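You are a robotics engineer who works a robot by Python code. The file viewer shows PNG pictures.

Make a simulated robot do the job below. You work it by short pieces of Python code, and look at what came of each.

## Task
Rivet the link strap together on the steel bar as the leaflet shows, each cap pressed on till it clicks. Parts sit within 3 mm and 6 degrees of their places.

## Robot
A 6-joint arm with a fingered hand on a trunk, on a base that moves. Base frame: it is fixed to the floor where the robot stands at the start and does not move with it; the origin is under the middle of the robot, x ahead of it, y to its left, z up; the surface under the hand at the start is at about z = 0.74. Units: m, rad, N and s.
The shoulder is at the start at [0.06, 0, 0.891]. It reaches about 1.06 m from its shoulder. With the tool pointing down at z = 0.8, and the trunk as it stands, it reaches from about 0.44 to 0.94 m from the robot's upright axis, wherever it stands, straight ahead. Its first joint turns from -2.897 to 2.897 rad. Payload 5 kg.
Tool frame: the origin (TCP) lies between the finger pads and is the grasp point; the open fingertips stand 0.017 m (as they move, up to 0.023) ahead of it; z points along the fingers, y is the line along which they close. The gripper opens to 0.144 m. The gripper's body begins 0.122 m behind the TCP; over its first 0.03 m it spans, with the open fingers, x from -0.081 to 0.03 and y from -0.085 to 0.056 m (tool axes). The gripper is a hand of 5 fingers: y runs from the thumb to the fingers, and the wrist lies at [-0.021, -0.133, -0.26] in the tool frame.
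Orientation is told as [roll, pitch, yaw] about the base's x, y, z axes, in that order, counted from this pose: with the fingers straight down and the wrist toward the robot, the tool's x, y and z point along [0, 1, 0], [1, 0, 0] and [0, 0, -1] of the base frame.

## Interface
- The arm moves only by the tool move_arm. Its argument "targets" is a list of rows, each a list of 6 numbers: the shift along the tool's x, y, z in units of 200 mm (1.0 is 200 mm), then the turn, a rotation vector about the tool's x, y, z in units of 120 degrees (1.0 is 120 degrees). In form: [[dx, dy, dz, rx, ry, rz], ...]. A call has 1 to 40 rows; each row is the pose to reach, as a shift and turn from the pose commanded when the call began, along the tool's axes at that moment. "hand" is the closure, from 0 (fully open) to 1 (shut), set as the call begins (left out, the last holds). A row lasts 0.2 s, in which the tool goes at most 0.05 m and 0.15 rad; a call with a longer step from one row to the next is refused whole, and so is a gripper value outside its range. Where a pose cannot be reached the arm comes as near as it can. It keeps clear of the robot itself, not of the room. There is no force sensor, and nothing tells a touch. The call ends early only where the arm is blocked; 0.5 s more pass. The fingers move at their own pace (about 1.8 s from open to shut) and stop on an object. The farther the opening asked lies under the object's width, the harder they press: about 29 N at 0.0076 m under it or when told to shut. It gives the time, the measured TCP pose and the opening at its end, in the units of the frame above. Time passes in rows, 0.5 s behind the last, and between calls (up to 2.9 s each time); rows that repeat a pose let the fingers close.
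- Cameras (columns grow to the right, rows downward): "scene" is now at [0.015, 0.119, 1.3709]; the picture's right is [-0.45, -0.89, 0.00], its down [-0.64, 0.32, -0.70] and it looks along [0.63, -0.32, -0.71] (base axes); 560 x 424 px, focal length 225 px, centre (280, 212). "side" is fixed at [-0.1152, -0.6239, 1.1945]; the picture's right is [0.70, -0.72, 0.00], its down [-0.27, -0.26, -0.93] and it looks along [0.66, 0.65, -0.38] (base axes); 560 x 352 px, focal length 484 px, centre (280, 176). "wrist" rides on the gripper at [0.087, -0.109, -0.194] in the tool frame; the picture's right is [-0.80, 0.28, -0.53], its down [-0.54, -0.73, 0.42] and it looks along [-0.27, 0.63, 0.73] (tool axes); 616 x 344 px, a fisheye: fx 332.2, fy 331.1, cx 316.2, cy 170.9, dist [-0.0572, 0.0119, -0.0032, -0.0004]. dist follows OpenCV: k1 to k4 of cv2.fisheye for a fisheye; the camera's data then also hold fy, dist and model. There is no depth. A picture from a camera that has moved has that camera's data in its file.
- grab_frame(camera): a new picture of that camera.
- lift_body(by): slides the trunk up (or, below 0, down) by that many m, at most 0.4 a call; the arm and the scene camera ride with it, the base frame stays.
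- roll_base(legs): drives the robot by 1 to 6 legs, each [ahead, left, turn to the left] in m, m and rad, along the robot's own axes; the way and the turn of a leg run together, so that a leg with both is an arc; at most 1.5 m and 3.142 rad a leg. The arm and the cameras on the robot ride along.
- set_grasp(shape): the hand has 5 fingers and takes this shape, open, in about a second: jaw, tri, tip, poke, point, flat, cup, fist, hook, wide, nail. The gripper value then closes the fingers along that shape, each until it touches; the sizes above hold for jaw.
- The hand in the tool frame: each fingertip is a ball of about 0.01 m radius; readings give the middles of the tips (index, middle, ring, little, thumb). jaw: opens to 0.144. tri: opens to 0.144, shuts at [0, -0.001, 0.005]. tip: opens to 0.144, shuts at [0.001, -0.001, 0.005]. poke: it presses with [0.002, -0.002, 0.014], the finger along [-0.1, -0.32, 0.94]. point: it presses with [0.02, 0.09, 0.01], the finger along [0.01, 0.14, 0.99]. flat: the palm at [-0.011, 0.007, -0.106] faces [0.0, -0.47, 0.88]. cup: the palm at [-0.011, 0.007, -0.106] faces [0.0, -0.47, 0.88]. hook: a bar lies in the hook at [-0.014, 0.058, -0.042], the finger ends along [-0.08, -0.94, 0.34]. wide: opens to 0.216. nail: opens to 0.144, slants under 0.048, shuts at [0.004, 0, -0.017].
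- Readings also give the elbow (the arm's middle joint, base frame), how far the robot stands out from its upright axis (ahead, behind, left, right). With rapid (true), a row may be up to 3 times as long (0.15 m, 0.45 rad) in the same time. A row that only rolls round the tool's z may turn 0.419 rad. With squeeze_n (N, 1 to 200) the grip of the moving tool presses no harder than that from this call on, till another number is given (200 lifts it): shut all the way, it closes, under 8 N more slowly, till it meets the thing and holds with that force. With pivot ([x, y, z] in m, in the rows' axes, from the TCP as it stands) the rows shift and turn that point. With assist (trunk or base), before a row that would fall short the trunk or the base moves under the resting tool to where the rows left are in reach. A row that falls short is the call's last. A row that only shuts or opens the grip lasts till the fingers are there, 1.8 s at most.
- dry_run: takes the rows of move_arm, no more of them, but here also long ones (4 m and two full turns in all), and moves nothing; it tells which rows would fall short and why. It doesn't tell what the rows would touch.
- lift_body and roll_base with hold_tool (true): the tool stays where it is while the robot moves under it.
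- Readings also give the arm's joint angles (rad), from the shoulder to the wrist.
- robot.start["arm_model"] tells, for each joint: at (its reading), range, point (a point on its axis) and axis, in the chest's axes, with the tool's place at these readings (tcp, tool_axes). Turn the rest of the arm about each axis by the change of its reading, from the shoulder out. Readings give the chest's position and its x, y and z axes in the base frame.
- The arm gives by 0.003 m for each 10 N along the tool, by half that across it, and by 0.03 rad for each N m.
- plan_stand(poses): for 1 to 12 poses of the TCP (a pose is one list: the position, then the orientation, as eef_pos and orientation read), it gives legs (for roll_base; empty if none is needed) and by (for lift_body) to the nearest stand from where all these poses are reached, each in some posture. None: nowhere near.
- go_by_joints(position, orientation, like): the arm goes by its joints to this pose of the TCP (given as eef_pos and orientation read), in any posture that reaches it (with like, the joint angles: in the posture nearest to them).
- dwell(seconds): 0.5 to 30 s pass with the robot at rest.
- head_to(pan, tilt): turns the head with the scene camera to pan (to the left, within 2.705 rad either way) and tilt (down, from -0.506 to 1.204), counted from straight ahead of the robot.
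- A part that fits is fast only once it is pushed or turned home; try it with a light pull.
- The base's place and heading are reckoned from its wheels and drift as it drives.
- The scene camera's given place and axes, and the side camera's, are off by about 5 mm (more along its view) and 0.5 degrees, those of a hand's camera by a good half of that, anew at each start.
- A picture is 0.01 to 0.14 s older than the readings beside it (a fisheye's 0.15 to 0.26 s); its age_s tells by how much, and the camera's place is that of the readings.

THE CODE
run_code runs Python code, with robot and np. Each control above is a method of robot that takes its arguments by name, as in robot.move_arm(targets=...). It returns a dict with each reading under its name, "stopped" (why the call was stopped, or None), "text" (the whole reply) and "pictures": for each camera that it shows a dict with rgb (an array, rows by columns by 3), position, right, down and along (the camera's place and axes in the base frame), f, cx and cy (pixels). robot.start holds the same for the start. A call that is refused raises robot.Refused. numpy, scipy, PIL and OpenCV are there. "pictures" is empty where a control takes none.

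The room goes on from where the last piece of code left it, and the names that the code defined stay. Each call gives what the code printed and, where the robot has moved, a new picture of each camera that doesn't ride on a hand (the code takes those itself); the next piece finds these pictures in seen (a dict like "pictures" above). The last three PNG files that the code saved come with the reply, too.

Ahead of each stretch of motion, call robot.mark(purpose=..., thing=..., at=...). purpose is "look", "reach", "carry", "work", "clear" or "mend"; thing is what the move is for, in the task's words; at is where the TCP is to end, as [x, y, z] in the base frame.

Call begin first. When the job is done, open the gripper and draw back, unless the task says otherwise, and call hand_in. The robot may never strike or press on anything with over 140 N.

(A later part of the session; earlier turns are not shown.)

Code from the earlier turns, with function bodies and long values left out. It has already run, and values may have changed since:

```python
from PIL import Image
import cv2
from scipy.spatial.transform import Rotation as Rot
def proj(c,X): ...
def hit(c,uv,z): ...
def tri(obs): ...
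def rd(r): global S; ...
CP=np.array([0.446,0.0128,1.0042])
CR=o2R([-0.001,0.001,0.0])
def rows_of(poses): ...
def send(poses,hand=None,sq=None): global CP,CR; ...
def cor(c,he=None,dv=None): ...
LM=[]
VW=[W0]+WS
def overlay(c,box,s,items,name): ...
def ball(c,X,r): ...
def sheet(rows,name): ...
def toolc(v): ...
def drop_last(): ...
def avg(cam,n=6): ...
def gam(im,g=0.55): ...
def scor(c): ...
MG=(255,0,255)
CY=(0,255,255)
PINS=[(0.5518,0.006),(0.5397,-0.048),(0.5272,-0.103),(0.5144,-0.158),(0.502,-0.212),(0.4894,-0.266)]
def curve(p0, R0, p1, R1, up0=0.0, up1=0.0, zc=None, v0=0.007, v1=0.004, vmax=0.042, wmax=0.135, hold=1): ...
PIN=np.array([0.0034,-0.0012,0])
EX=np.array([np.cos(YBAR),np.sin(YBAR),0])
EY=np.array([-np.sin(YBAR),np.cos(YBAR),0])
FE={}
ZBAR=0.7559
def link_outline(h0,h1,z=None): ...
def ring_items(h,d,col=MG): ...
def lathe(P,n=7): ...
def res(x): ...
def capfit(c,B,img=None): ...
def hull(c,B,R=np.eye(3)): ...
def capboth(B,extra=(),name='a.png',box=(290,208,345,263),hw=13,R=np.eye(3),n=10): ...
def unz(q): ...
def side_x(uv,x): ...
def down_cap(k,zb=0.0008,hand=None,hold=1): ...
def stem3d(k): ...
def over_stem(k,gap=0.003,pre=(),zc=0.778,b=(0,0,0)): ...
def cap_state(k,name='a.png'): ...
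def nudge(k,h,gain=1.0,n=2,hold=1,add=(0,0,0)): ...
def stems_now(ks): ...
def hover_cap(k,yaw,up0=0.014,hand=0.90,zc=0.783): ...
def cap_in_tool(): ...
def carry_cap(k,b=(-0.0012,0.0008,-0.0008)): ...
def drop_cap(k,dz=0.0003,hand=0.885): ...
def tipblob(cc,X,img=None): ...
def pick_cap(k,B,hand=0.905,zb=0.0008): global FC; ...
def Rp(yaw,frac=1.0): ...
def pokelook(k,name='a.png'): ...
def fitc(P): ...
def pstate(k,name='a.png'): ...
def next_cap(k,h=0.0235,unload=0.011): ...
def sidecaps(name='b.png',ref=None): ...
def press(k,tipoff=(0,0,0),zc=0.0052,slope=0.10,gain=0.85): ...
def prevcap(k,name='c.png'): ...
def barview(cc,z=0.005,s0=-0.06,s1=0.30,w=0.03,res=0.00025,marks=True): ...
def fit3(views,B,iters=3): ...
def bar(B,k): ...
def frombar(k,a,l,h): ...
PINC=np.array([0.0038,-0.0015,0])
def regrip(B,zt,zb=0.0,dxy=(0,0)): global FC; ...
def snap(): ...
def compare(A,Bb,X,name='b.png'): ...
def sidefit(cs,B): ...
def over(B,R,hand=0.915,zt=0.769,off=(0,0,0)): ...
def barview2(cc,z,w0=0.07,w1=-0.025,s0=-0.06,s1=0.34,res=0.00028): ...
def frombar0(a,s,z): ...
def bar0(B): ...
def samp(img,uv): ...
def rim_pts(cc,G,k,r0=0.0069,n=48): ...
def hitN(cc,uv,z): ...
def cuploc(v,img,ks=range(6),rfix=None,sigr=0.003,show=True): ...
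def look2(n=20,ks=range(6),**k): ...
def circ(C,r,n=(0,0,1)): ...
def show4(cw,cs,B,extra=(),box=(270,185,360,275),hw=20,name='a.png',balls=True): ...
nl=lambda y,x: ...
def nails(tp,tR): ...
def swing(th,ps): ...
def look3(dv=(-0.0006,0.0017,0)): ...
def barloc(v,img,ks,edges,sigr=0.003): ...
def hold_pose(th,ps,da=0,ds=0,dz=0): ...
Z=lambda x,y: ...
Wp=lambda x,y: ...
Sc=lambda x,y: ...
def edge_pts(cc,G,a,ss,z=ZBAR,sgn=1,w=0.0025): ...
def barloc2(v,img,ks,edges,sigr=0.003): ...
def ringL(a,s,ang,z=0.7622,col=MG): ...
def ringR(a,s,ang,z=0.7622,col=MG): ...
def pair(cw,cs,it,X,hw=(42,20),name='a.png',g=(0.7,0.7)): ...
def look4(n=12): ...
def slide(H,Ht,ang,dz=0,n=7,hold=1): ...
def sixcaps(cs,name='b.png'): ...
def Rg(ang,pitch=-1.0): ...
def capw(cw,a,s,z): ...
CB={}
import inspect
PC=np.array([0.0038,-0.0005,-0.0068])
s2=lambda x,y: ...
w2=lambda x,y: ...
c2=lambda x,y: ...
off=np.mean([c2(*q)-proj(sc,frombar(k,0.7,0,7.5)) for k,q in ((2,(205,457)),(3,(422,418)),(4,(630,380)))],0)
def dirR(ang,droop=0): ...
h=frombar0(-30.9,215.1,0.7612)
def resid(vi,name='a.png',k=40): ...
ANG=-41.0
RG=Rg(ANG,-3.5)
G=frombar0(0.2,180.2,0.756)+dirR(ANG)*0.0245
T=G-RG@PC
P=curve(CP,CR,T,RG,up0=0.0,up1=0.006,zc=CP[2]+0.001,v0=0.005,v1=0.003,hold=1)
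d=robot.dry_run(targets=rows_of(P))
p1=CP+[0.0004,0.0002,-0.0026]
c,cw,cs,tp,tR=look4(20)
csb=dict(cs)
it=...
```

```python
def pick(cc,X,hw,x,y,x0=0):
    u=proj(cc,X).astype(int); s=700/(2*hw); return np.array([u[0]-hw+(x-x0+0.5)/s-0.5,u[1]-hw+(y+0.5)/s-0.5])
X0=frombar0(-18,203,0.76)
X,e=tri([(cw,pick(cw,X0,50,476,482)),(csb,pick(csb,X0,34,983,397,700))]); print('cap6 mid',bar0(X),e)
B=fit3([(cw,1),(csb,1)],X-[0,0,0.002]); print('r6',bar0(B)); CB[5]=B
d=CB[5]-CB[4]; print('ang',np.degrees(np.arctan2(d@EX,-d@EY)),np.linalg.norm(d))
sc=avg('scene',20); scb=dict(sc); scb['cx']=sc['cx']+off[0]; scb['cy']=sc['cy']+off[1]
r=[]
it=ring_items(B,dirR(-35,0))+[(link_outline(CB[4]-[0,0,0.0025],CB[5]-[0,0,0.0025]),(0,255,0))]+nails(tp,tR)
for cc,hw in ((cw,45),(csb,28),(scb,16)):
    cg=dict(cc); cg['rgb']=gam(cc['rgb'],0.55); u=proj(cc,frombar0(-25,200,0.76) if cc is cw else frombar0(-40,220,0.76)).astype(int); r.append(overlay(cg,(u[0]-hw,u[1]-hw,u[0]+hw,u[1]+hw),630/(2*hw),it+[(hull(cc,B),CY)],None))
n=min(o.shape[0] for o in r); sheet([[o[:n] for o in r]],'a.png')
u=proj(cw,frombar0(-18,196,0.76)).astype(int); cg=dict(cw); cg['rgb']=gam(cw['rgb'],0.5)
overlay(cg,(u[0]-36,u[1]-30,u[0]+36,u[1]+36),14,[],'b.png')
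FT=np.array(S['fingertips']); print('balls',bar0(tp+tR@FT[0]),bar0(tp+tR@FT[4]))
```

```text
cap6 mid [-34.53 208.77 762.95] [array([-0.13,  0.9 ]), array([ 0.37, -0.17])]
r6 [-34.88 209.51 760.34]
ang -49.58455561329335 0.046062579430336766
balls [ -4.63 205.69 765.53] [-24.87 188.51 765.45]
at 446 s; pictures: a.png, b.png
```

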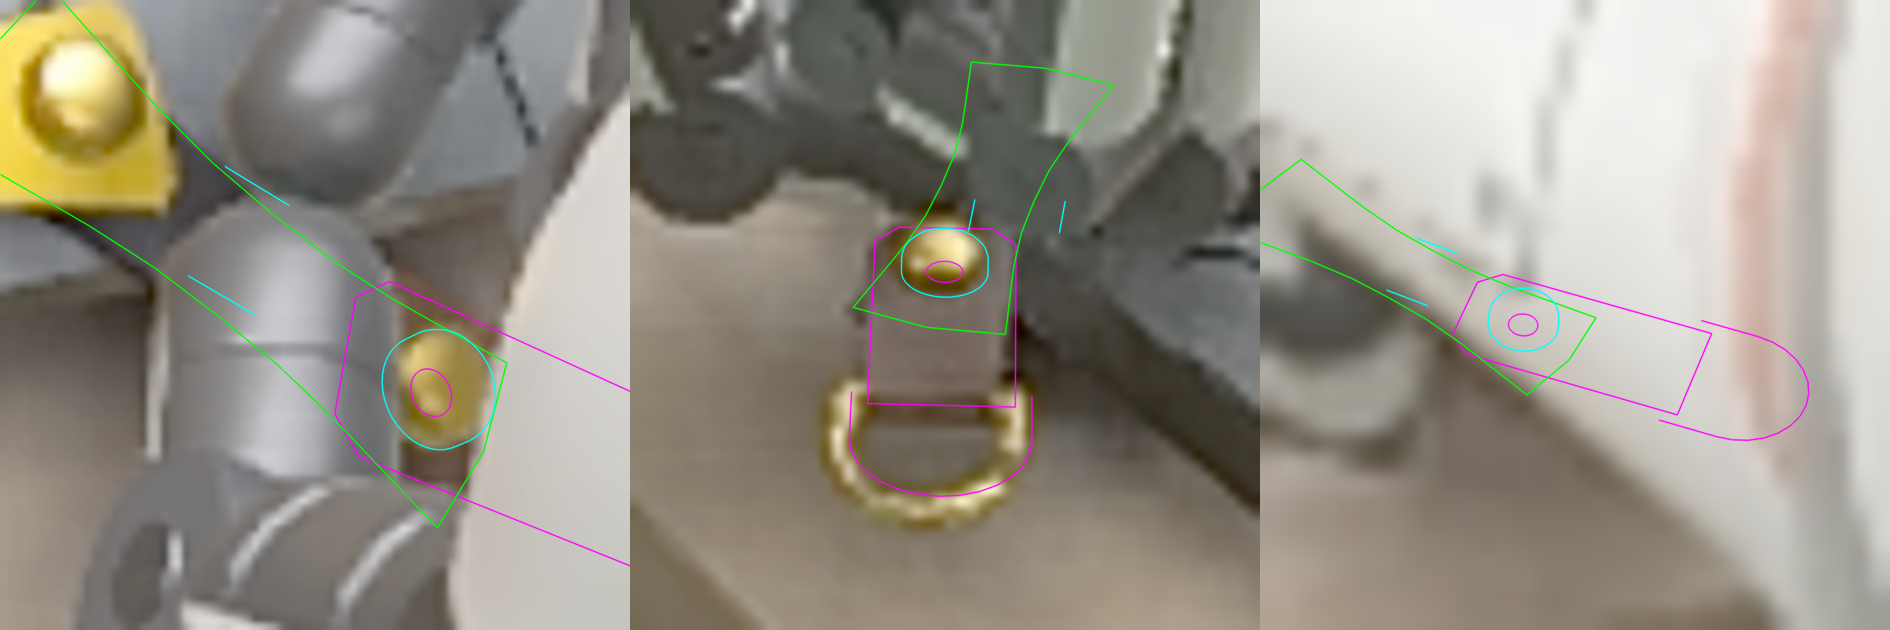

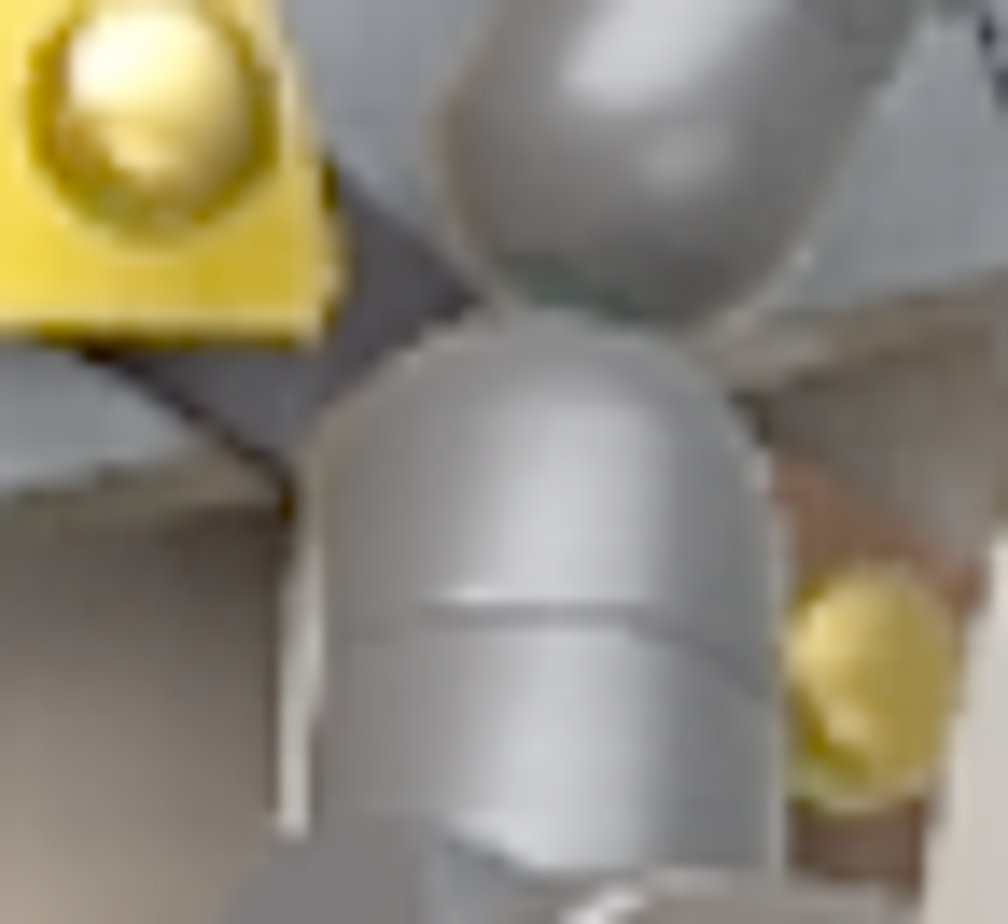

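```python
def turn_about(Hp,rv,shift=np.zeros(3),n=3,hold=1):
    b=tp-CP; T0=tp.copy(); R00=CR.copy(); out=[]
    for u in np.linspace(0,1,n+1)[1:]:
        f=3*u*u-2*u**3; R=Rot.from_rotvec(np.array(rv)*f).as_matrix(); out.append((Hp+R@(T0-Hp)-b+np.array(shift)*f,R@R00))
    return out+[out[-1]]*hold
dl=dirR(-49.6); ax=np.cross(dl,[0,0,1.0]); H5=np.r_[CB[4][:2],0.757]
print('check up',(Rot.from_rotvec(ax*0.1).as_matrix()@dl)[2])
P=turn_about(H5,ax*np.radians(5),[0,0,0.0012],n=3)
robot.mark(purpose='mend',thing='black link',at=[float(x) for x in P[-1][0]])
send(P)
c,cw,cs,tp,tR=look4(20); csb=dict(cs); csb['cy']=cs['cy']-0.4
print(S['fingertips'][0],S['fingertips'][4])
for k,(a,s,z) in {2:(0,90,0.7609),3:(0,135,0.7609),4:(0,180,0.7615)}.items():
    B,n,e=capw(cw,a,s,z); print(k+1,bar0(B),n,e); CB[k]=B
B=fit3([(cw,1),(csb,1)],CB[5]+[0,0,0.003],5); print('r6 3d',bar0(B))
FT=np.array(S['fingertips']); print('balls',bar0(tp+tR@FT[0]),bar0(tp+tR@FT[4]))
r=[]
it=ring_items(B,dirR(-37,-2))+[(link_outline(CB[4]-[0,0,0.0025],B-[0,0,0.0025]),(0,255,0))]
for cc,hw in ((cw,45),(csb,30)):
    cg=dict(cc); cg['rgb']=gam(cc['rgb'],0.55); u=proj(cc,frombar0(-22,200,0.76) if cc is cw else frombar0(-35,215,0.76)).astype(int); r.append(overlay(cg,(u[0]-hw,u[1]-hw,u[0]+hw,u[1]+hw),810/(2*hw),it+[(hull(cc,B),CY),(ball(cc,tp+tR@FT[0],0.0091),(255,255,0)),(ball(cc,tp+tR@FT[4],0.0102),(255,255,0))],None))
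n=min(o.shape[0] for o in r); sheet([[o[:n] for o in r]],'a.png')
```

```text
check up 0.09983341664682817
t 447.0 cmd [ 0.3728 -0.1888  0.7532] meas-cmd mm [-1.1  1.  -1.1] ori [-0.081, -0.044, -0.94] cmd [-0.086 -0.048 -0.938] w 0.0  
view 193 n 23 + 0 dv [-0.39  0.28 -0.74  0.3   0.36  0.27] med px 0.77 
tool [ 371.93 -188.13  752.24] bias [-0.86  0.63 -0.94] rot err mrad [ 6.  -0.8 -0.6]
[0.005, 0.0082, -0.016] [0.003, -0.0103, -0.019]
3 [  0.56  89.68 760.9 ] 39 0.38
4 [  1.69 134.93 760.9 ] 40 0.49
5 [ -0.59 179.52 761.5 ] 39 0.39
r6 3d [-75.92 268.67 814.67]
balls [ -8.31 201.45 768.11] [-23.55 190.61 770.46]
at 453 s; pictures: scene, side, a.png
```

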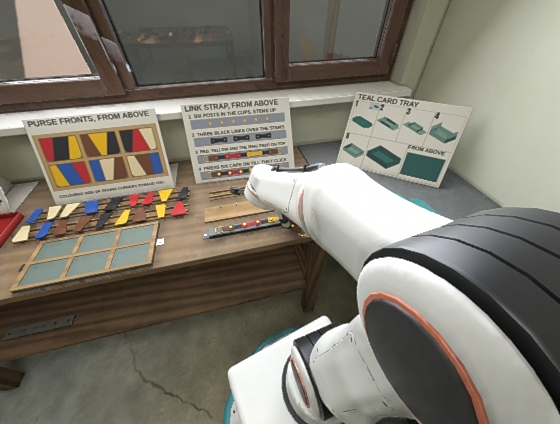

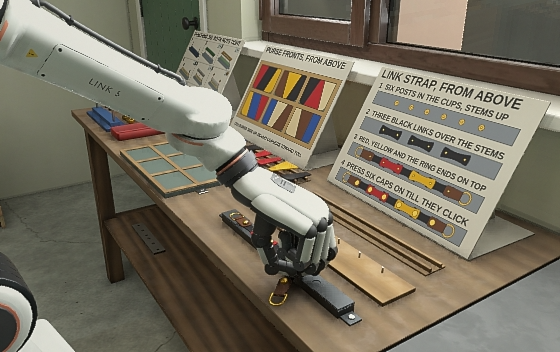

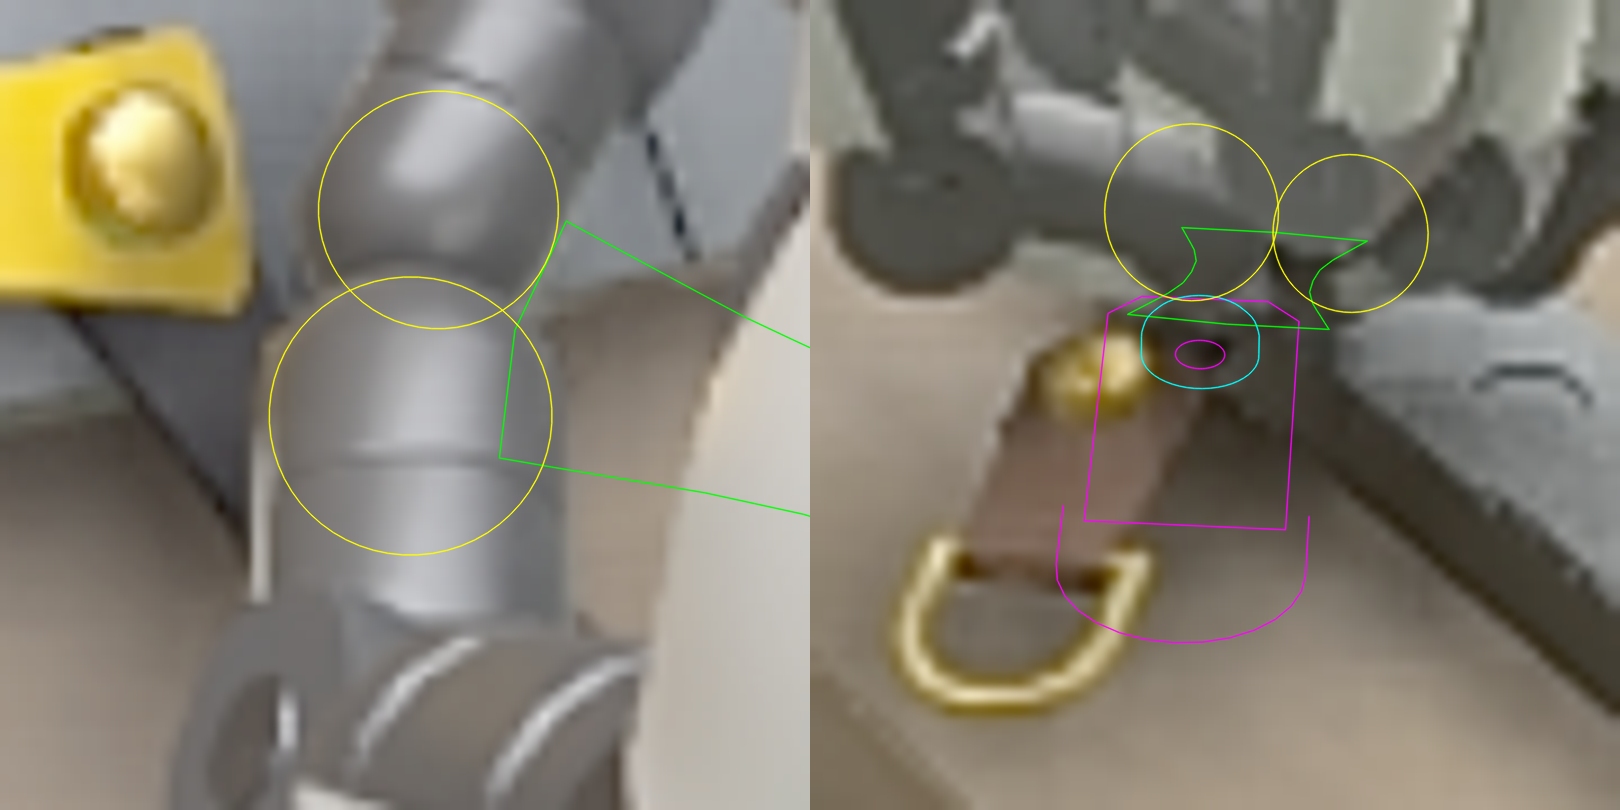

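```python
cs=scor(avg('side',40)); csb=dict(cs); csb['cy']=cs['cy']-0.4
r5=frombar0(-1.3,179.6,0.7620)
u=proj(csb,frombar0(-35,215,0.76)).astype(int); sp=lambda x,y:np.array([u[0]-30+(x-810+0.5)/13.5-0.5,u[1]-30+(y+0.5)/13.5-0.5])
for z in (0.758,0.760,0.762,0.764):
    X=hit(csb,sp(1097,372),z); print(z,bar0(X),'dist',round(np.linalg.norm((X-r5)[:2])*1000,1),'ang',round(np.degrees(np.arctan2((X-r5)@EX,-(X-r5)@EY)),1))
for z in (0.750,0.753,0.756,0.759):
    print(z,'ring tip',bar0(hit(csb,sp(985,697),z)),'corners',bar0(hit(csb,sp(942,548),z+0.002)),bar0(hit(csb,sp(1140,562),z+0.002)))
out=[]
for ang,ra,dr,z6 in ((-65,-53,4,0.7595),(-69,-55,6,0.7590)):
    h=r5+dirR(ang)*0.0455; h[2]=z6; r=[]
    it=ring_items(h,dirR(ra,dr))+[(link_outline(r5-[0,0,0.0025],h-[0,0,0.0025]),(0,255,0))]
    for cc,hw in ((cw,50),(csb,25)):
        cg=dict(cc); cg['rgb']=gam(cc['rgb'],0.55); u_=proj(cc,frombar0(-20,190,0.76) if cc is cw else frombar0(-50,205,0.76)).astype(int); r.append(overlay(cg,(u_[0]-hw,u_[1]-hw,u_[0]+hw,u_[1]+hw),600/(2*hw),it+[(hull(cc,h),CY)],None))
    out.append(r)
sheet(out,'a.png')
```

```text
0.758 [-40.7 196.7 758. ] dist 42.9 ang -66.5
0.76 [-42.31 199.13 760.  ] dist 45.4 ang -64.5
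0.762 [-43.92 201.57 762.  ] dist 48.0 ang -62.7
0.764 [-45.54 204.   764.  ] dist 50.5 ang -61.1
0.75 ring tip [-78.39 231.77 750.  ] corners [-69.44 208.64 752.  ] [-52.1  222.89 752.  ]
0.753 ring tip [-80.51 235.12 753.  ] corners [-71.64 212.16 755.  ] [-54.41 226.32 755.  ]
0.756 ring tip [-82.64 238.47 756.  ] corners [-73.83 215.68 758.  ] [-56.72 229.74 758.  ]
0.759 ring tip [-84.76 241.82 759.  ] corners [-76.02 219.21 761.  ] [-59.03 233.17 761.  ]
at 461 s; pictures: a.png
```

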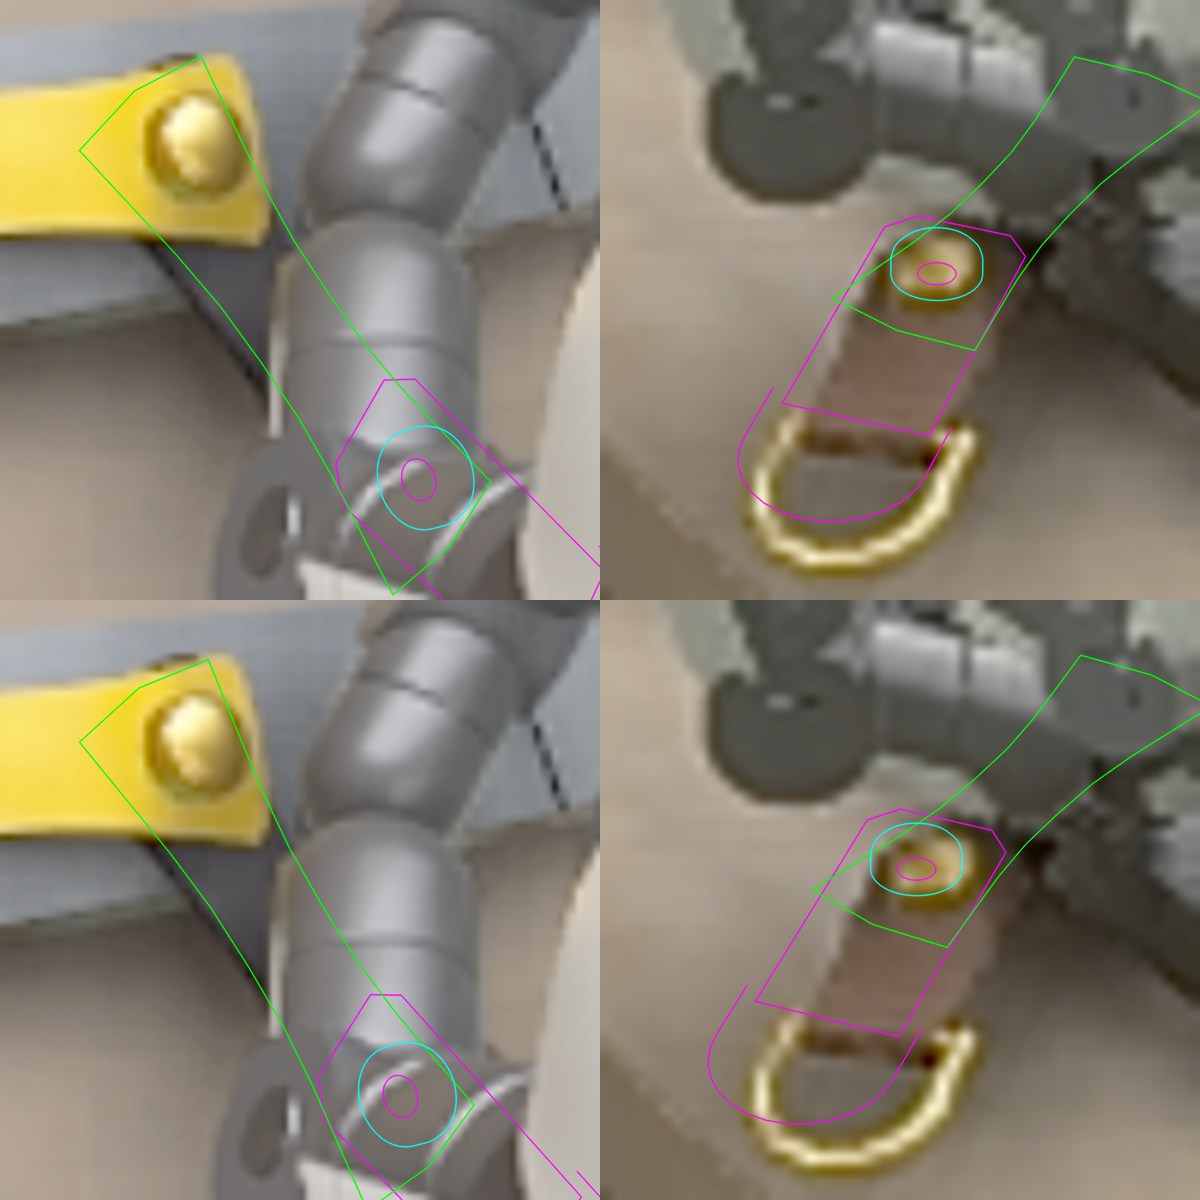

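```python
v=VW[191]; cc=cor(v); tpp,tRR=toolc(v); cc['rgb']=gam(v['rgb'],0.5)
W=lambda p: tpp+tRR@np.array(p)
b0=np.array([0.0037,0.0192,-0.016]); it=[(ball(cc,W(b0),0.0091),(255,255,0))]
for a,col in ((0,(255,0,0)),(15,(0,255,0)),(30,(0,255,255)),(45,(255,0,255))):
    pts=np.array([W(b0+np.array([0,np.cos(np.radians(a)),-np.sin(np.radians(a))])*l) for l in (0,0.01,0.02,0.03,0.04,0.05)]); it.append((pts,col)); it+= [(p,col) for p in pts]
u=proj(cc,W(b0)).astype(int)
a=overlay(cc,(u[0]-35,u[1]-115,u[0]+95,u[1]+25),7,it,None); b=overlay(cc,(u[0]-35,u[1]-115,u[0]+95,u[1]+25),7,[],None); sheet([[a,b]],'a.png')
u=proj(csb,tp).astype(int)
FT=np.array(S['fingertips'])
it=[(ball(csb,tp+tR@f,0.0095),(255,255,0)) for f in FT]
cg=dict(csb); cg['rgb']=gam(csb['rgb'],0.45); overlay(cg,(u[0]-50,u[1]-70,u[0]+50,u[1]+30),11,it,'b.png')
print(FT)
```

```text
[[ 0.005   0.0082 -0.016 ]
 [-0.0123 -0.0036 -0.079 ]
 [-0.0354 -0.0067 -0.0901]
 [-0.0518 -0.0094 -0.0968]
 [ 0.003  -0.0103 -0.019 ]]
at 461 s; pictures: a.png, b.png
```

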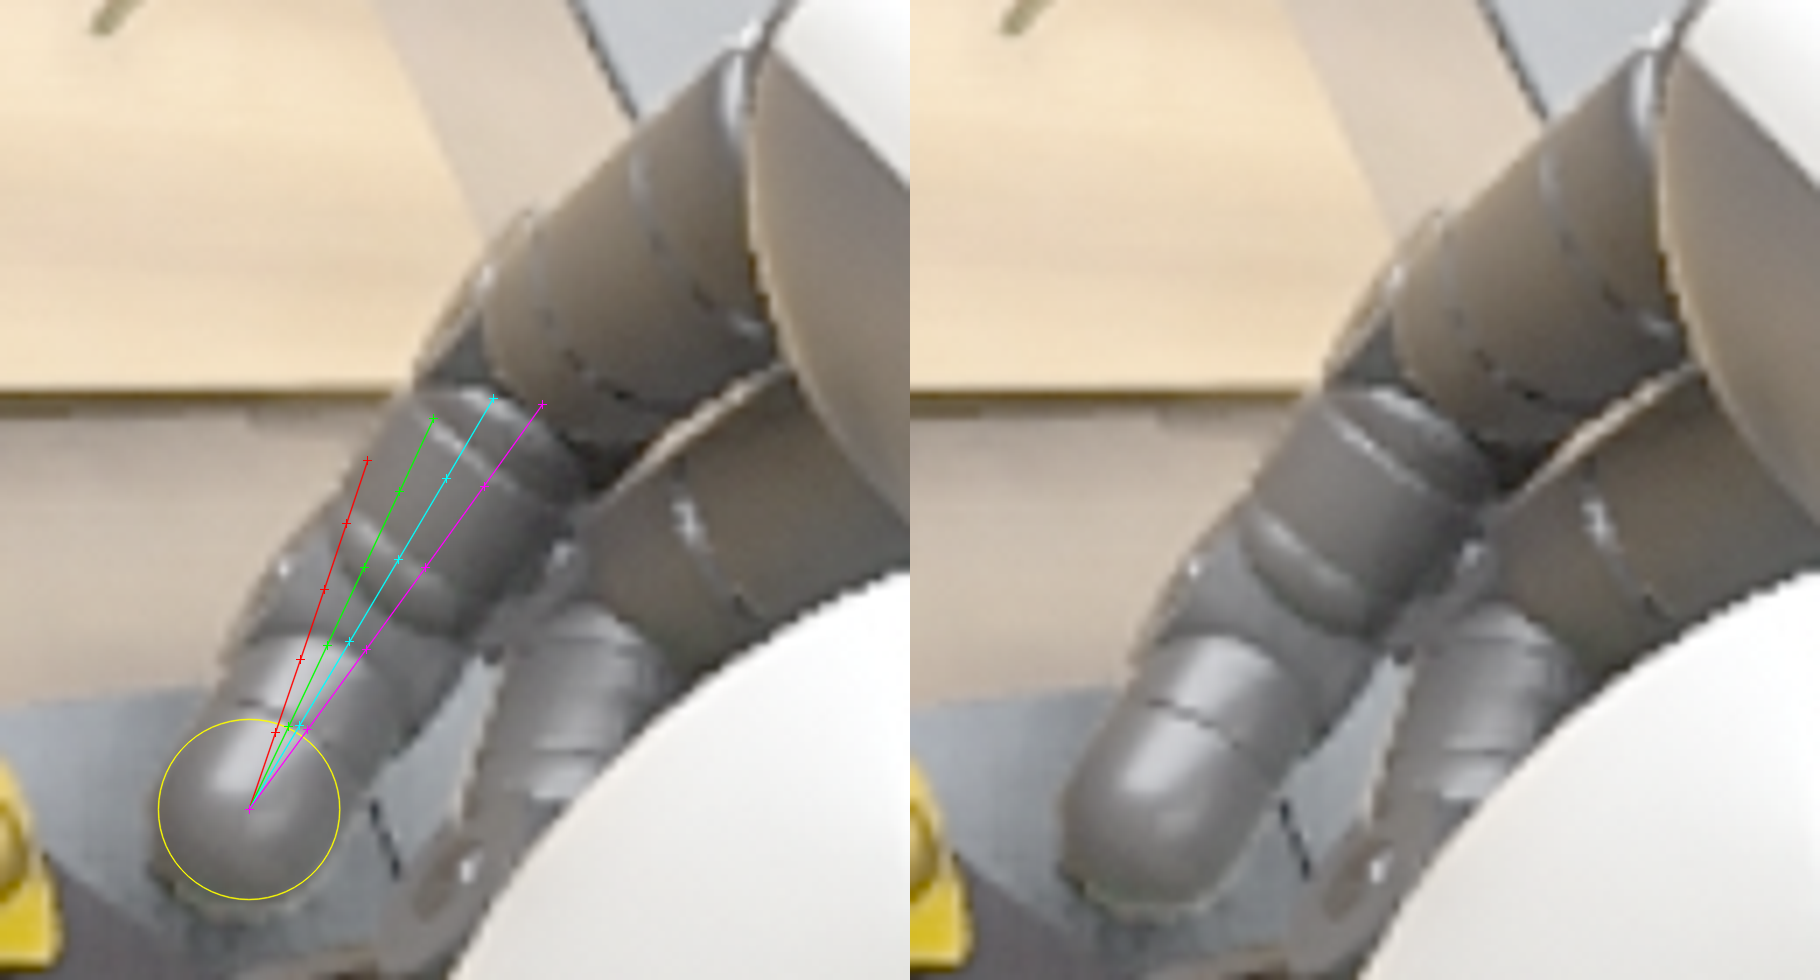

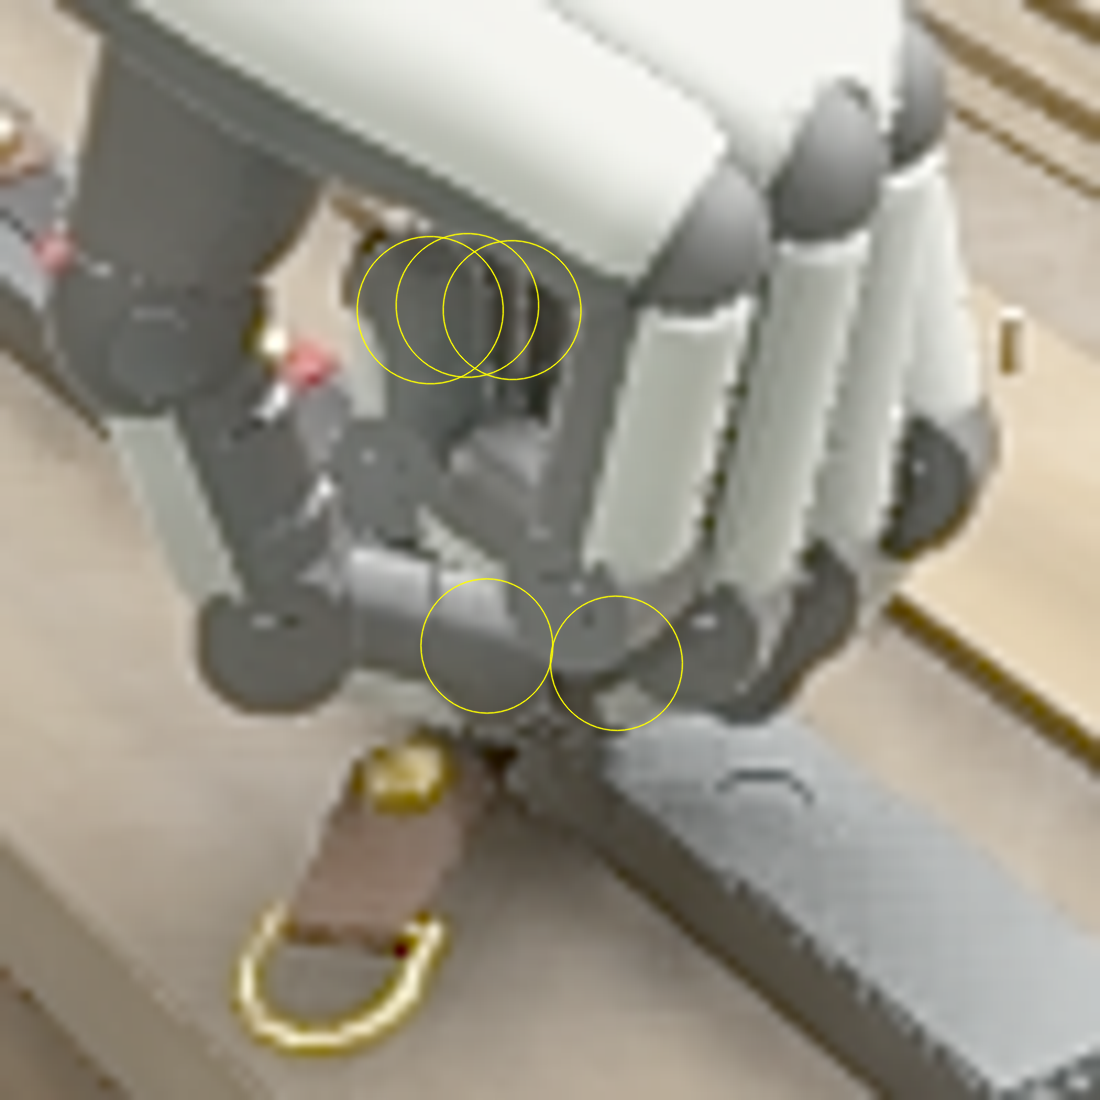

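```python
p0=CP.copy(); RA=-49.0; RG=Rg(RA,-3.5)
r6=frombar0(-41.5,199,0.758); G=r6+dirR(RA)*0.0165
PB=np.array([0.0038,-0.0005,-0.017])   # middle between the two balls
T=G-RG@PB; T[2]=0.7540
P=curve(p0+[0,0,0.008],CR,T,RG,up0=0.003,up1=0.006,zc=0.770,v0=0.007,v1=0.004,hold=1); print(len(P),[round(p[0][2],4) for p in P])
d=robot.dry_run(targets=rows_of(P)); print(d['text'][:200])
robot.mark(purpose='mend',thing='ring end',at=[float(x) for x in T])
send([(p0+[0,0,0.004],CR),(p0+[0,0,0.008],CR)])
send(P,hand=0.785,sq=5)
c,cw,cs,tp,tR=look4(20); csb=dict(cs); csb['cy']=cs['cy']-0.4
print(S['fingertips'][0],S['fingertips'][4])
Image.fromarray(gam(cw['rgb'],0.65)).resize((1232,688),Image.BICUBIC).save('b.png')
FT=np.array(S['fingertips']); r=[]
it=ring_items(r6,dirR(RA,9))+[(link_outline(r5-[0,0,0.0025],r6-[0,0,0.0025]),(0,255,0))]
for cc,hw in ((cw,60),(csb,34)):
    cg=dict(cc); cg['rgb']=gam(cc['rgb'],0.55); u=proj(cc,frombar0(-42,203,0.757)).astype(int); r.append(overlay(cg,(u[0]-hw,u[1]-hw,u[0]+hw,u[1]+hw),816/(2*hw),it+[(hull(cc,r6),CY),(ball(cc,tp+tR@FT[0],0.0091),(255,255,0)),(ball(cc,tp+tR@FT[4],0.0102),(255,255,0))],None))
n=min(o.shape[0] for o in r); sheet([[o[:n] for o in r]],'a.png')
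```

```text
6 [np.float64(0.7669), np.float64(0.7681), np.float64(0.7654), np.float64(0.7589), np.float64(0.754), np.float64(0.754)]
every row is in reach
fingertips at the last pose, as now bent (base frame): [[0.34, -0.194, 0.77], [0.317, -0.19, 0.834], [0.295, -0.197, 0.844], [0.279, -0.202, 0.852], [0.33, -0.181, 0.771]]
t 465.1 cmd [ 0.3728 -0.1888  0.7612] meas-cmd mm [-1.6 -1.6 -0.1] ori [-0.08, -0.046, -0.941] cmd [-0.086 -0.048 -0.938] w 0.0  
t 466.4 cmd [ 0.3325 -0.1915  0.754 ] meas-cmd mm [-0.6 -0.6 -1.8] ori [-0.003, -0.06, -1.083] cmd [ 0.    -0.061 -1.083] w 0.0315  
few landmarks
tool [ 330.4  -191.52  752.08] bias [-2.06 -0.04 -1.92] rot err mrad [2.1 2.1 2.4]
[0.0032, 0.0263, -0.0157] [0.0025, -0.0284, -0.0164]
at 466 s; pictures: scene, side, b.png, a.png
```

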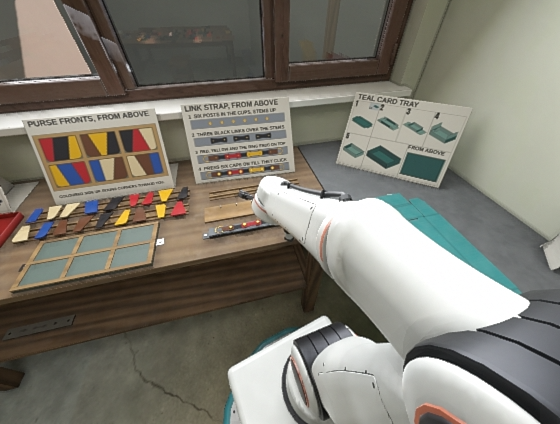

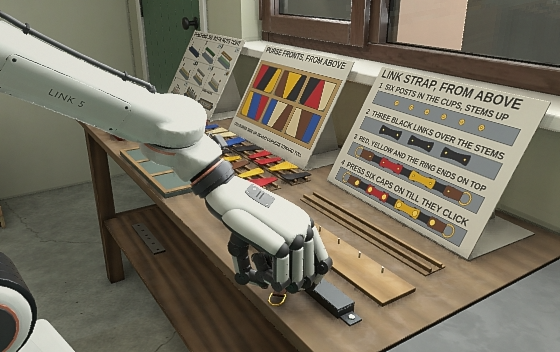

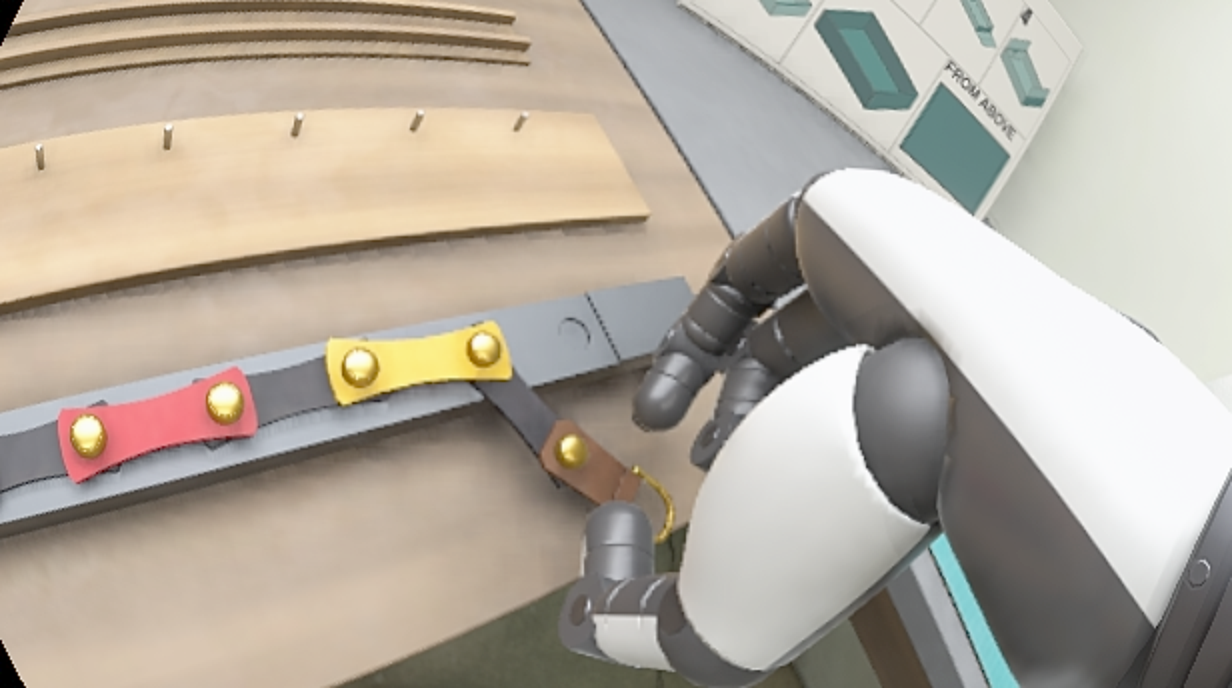

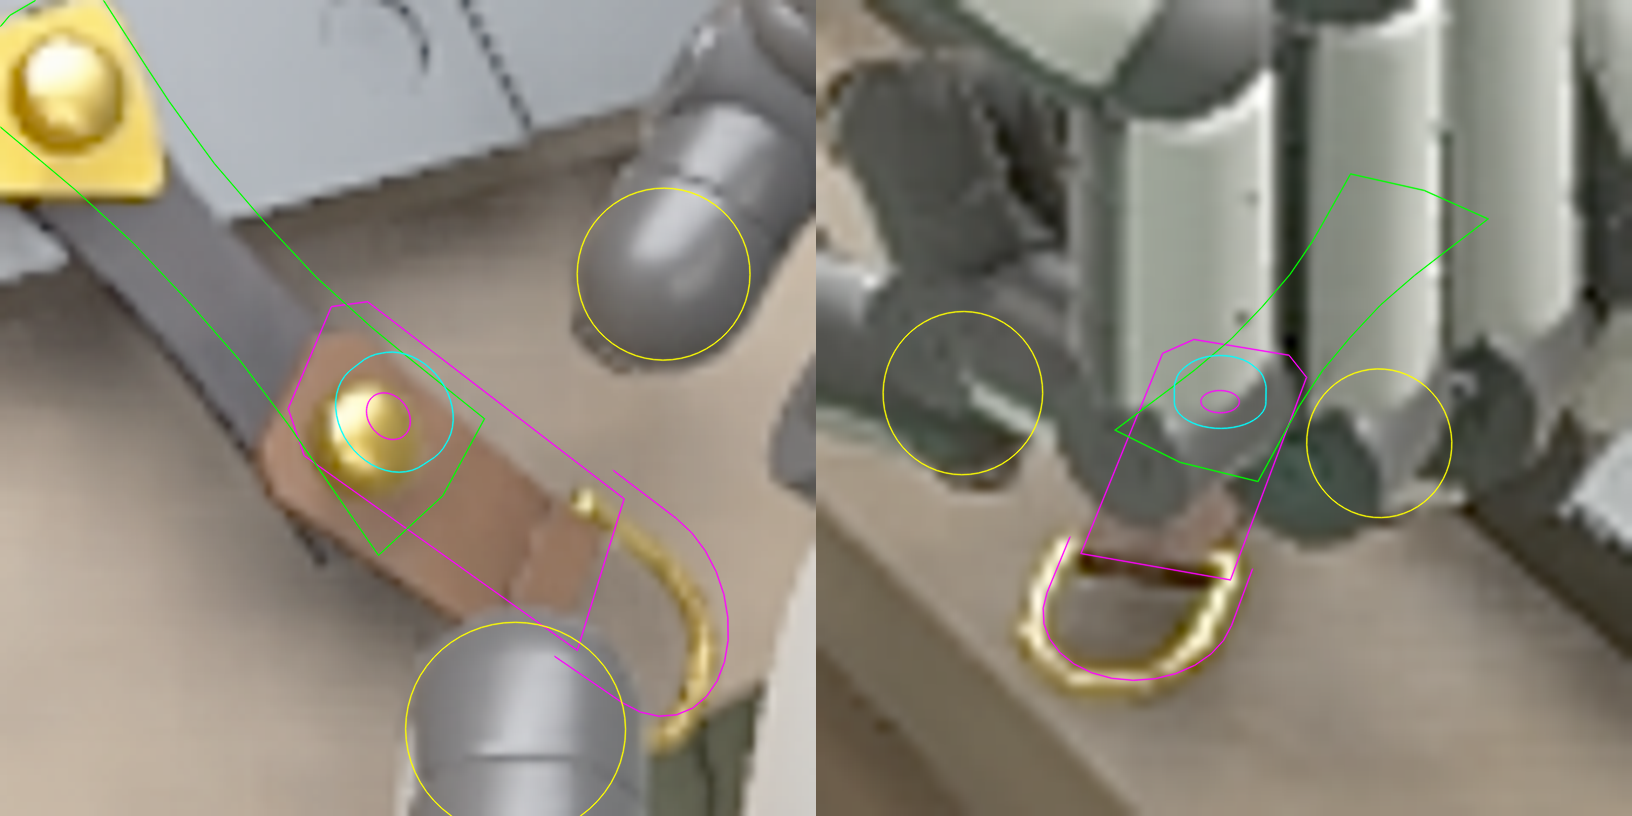

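```python
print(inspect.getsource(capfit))
# pin tops from earlier good views
v=VW[190]; cc=cor(v)
pins=[]
for x,y in ((167,66),(302,105),(451,155),(603,208),(748,264),(874,313)):
    uv=np.array([(x+0.5)/2.5-0.5,(y+0.5)/2.5-0.5]); 
    best=sorted([(np.linalg.norm(proj(cc,l['X'])-uv),i) for i,l in enumerate(LM) if 'sd' in l and not l.get('dead') and len(l['o'])>3])[:3]
    print([(round(d,1),np.round(bar0(LM[i]['X']),1).tolist(),len(LM[i]['o'])) for d,i in best])
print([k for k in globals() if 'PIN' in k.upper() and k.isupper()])
v=VW[194]; cc=cor(v); cc['rgb']=cw['rgb']
it=[(hull(cc,frombar(k,a,l,5)),MG) for k,a,l in ((1,0.69,0.6),(2,0.65,0.3),(3,1.1,0.05))]+[(circ(frombar(5,0,0,0),0.0055),CY)]+[(np.array([frombar0(a,s,ZBAR) for s in np.linspace(0,238,30)]),CY) for a in (-16,16)]+[(l['X'],(255,0,0)) for l in LM if 'sd' in l and not l.get('dead') and len(l['o'])>3 and l['X'][2]>0.7 and 0<proj(cc,l['X'])[0]<400 and 0<proj(cc,l['X'])[1]<280]
overlay(cc,(0,30,380,290),4,it,'a.png')
```

```text
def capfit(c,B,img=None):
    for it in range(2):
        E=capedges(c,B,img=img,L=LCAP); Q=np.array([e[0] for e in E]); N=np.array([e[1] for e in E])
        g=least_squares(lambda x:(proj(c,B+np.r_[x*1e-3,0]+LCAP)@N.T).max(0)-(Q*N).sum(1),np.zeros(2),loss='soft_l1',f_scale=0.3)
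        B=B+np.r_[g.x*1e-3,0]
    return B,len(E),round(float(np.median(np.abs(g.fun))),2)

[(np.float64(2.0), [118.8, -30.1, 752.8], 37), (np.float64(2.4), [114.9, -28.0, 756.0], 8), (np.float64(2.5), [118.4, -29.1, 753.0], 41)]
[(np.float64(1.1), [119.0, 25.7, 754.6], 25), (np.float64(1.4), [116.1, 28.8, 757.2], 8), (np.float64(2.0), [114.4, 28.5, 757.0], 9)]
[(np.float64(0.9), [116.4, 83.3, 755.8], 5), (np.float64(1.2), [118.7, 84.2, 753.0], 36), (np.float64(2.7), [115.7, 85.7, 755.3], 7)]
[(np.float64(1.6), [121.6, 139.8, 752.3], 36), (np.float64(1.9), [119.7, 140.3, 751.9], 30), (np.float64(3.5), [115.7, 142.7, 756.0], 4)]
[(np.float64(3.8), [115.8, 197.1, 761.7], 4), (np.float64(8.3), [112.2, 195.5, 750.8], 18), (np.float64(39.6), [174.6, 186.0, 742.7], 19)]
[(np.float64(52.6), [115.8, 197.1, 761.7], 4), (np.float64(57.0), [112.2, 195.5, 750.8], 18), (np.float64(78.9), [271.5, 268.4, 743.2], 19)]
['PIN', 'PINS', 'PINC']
at 466 s; pictures: a.png
```

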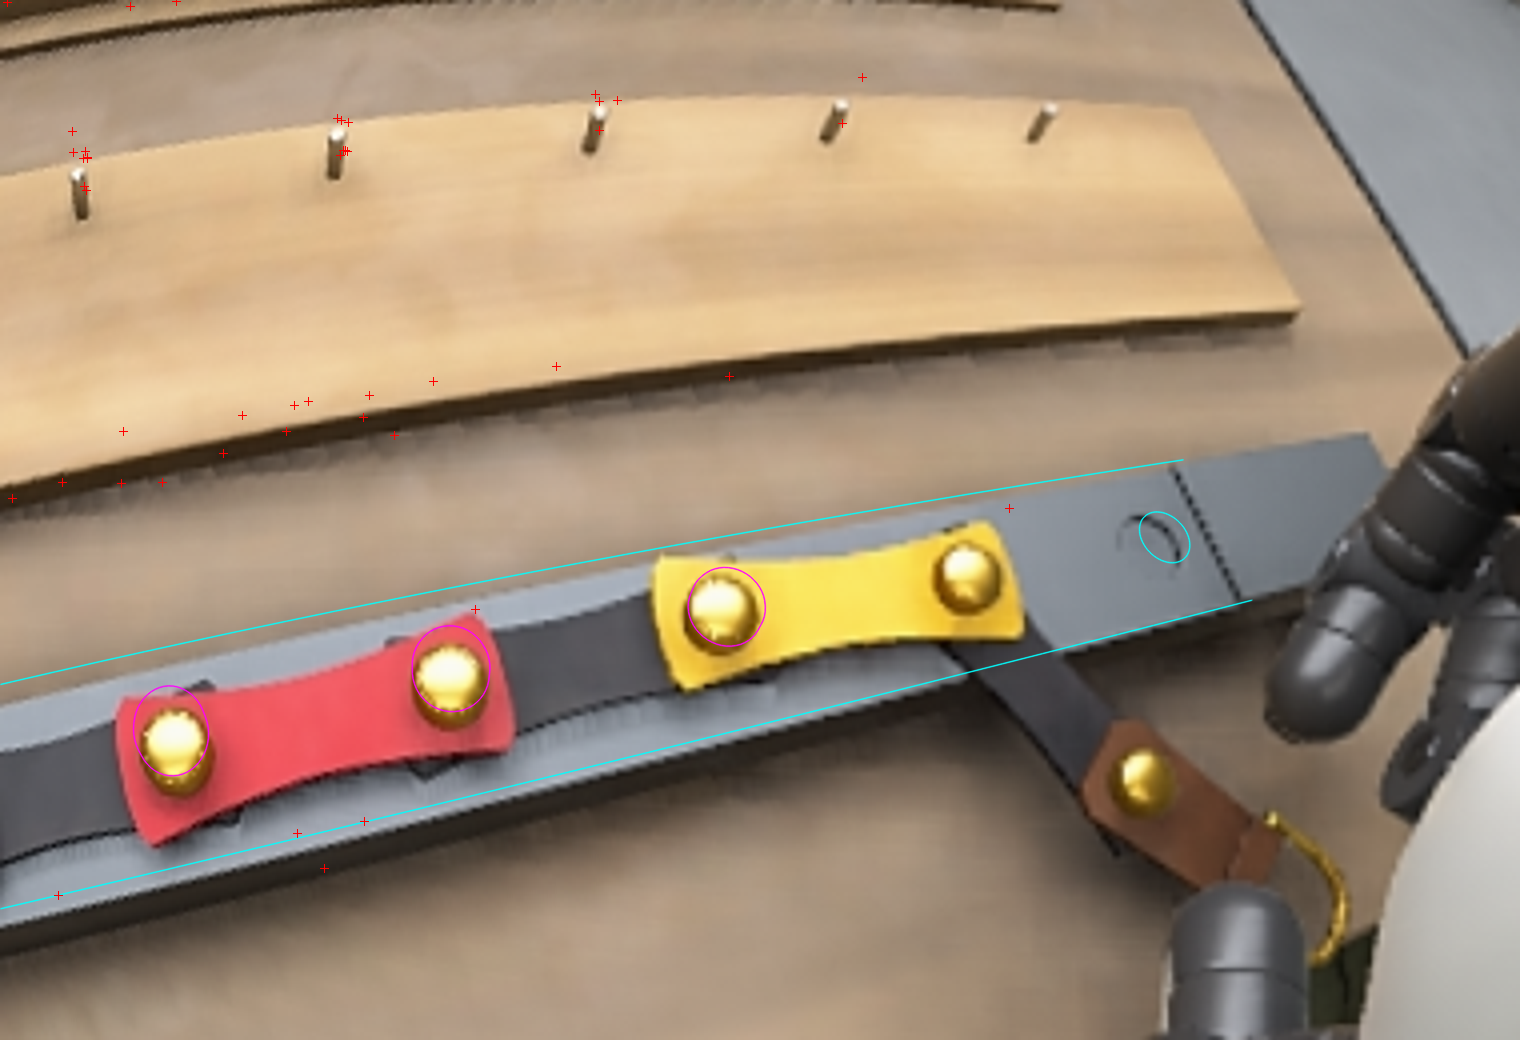

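```python
drop_last()
c,cw,cs,tp,tR=look4(20); csb=dict(cs); csb['cy']=cs['cy']-0.4
cc=cw
it=[(hull(cc,frombar(k,a,l,5)),MG) for k,a,l in ((1,0.69,0.6),(2,0.65,0.3),(3,1.1,0.05))]+[(circ(frombar(5,0,0,0),0.0055),CY)]+[(np.array([frombar0(a,s,ZBAR) for s in np.linspace(0,238,30)]),CY) for a in (-16,16)]
overlay(cc,(0,30,380,290),4,it,'a.png'); print(PIN,PINS,PINC)
```

```text
few landmarks
tool [ 330.4  -191.52  752.08] bias [-2.06 -0.04 -1.92] rot err mrad [2.1 2.1 2.4]
[ 0.0034 -0.0012  0.    ] [(0.5518, 0.006), (0.5397, -0.048), (0.5272, -0.103), (0.5144, -0.158), (0.502, -0.212), (0.4894, -0.266)] [ 0.0038 -0.0015  0.    ]
at 466 s; pictures: a.png
```

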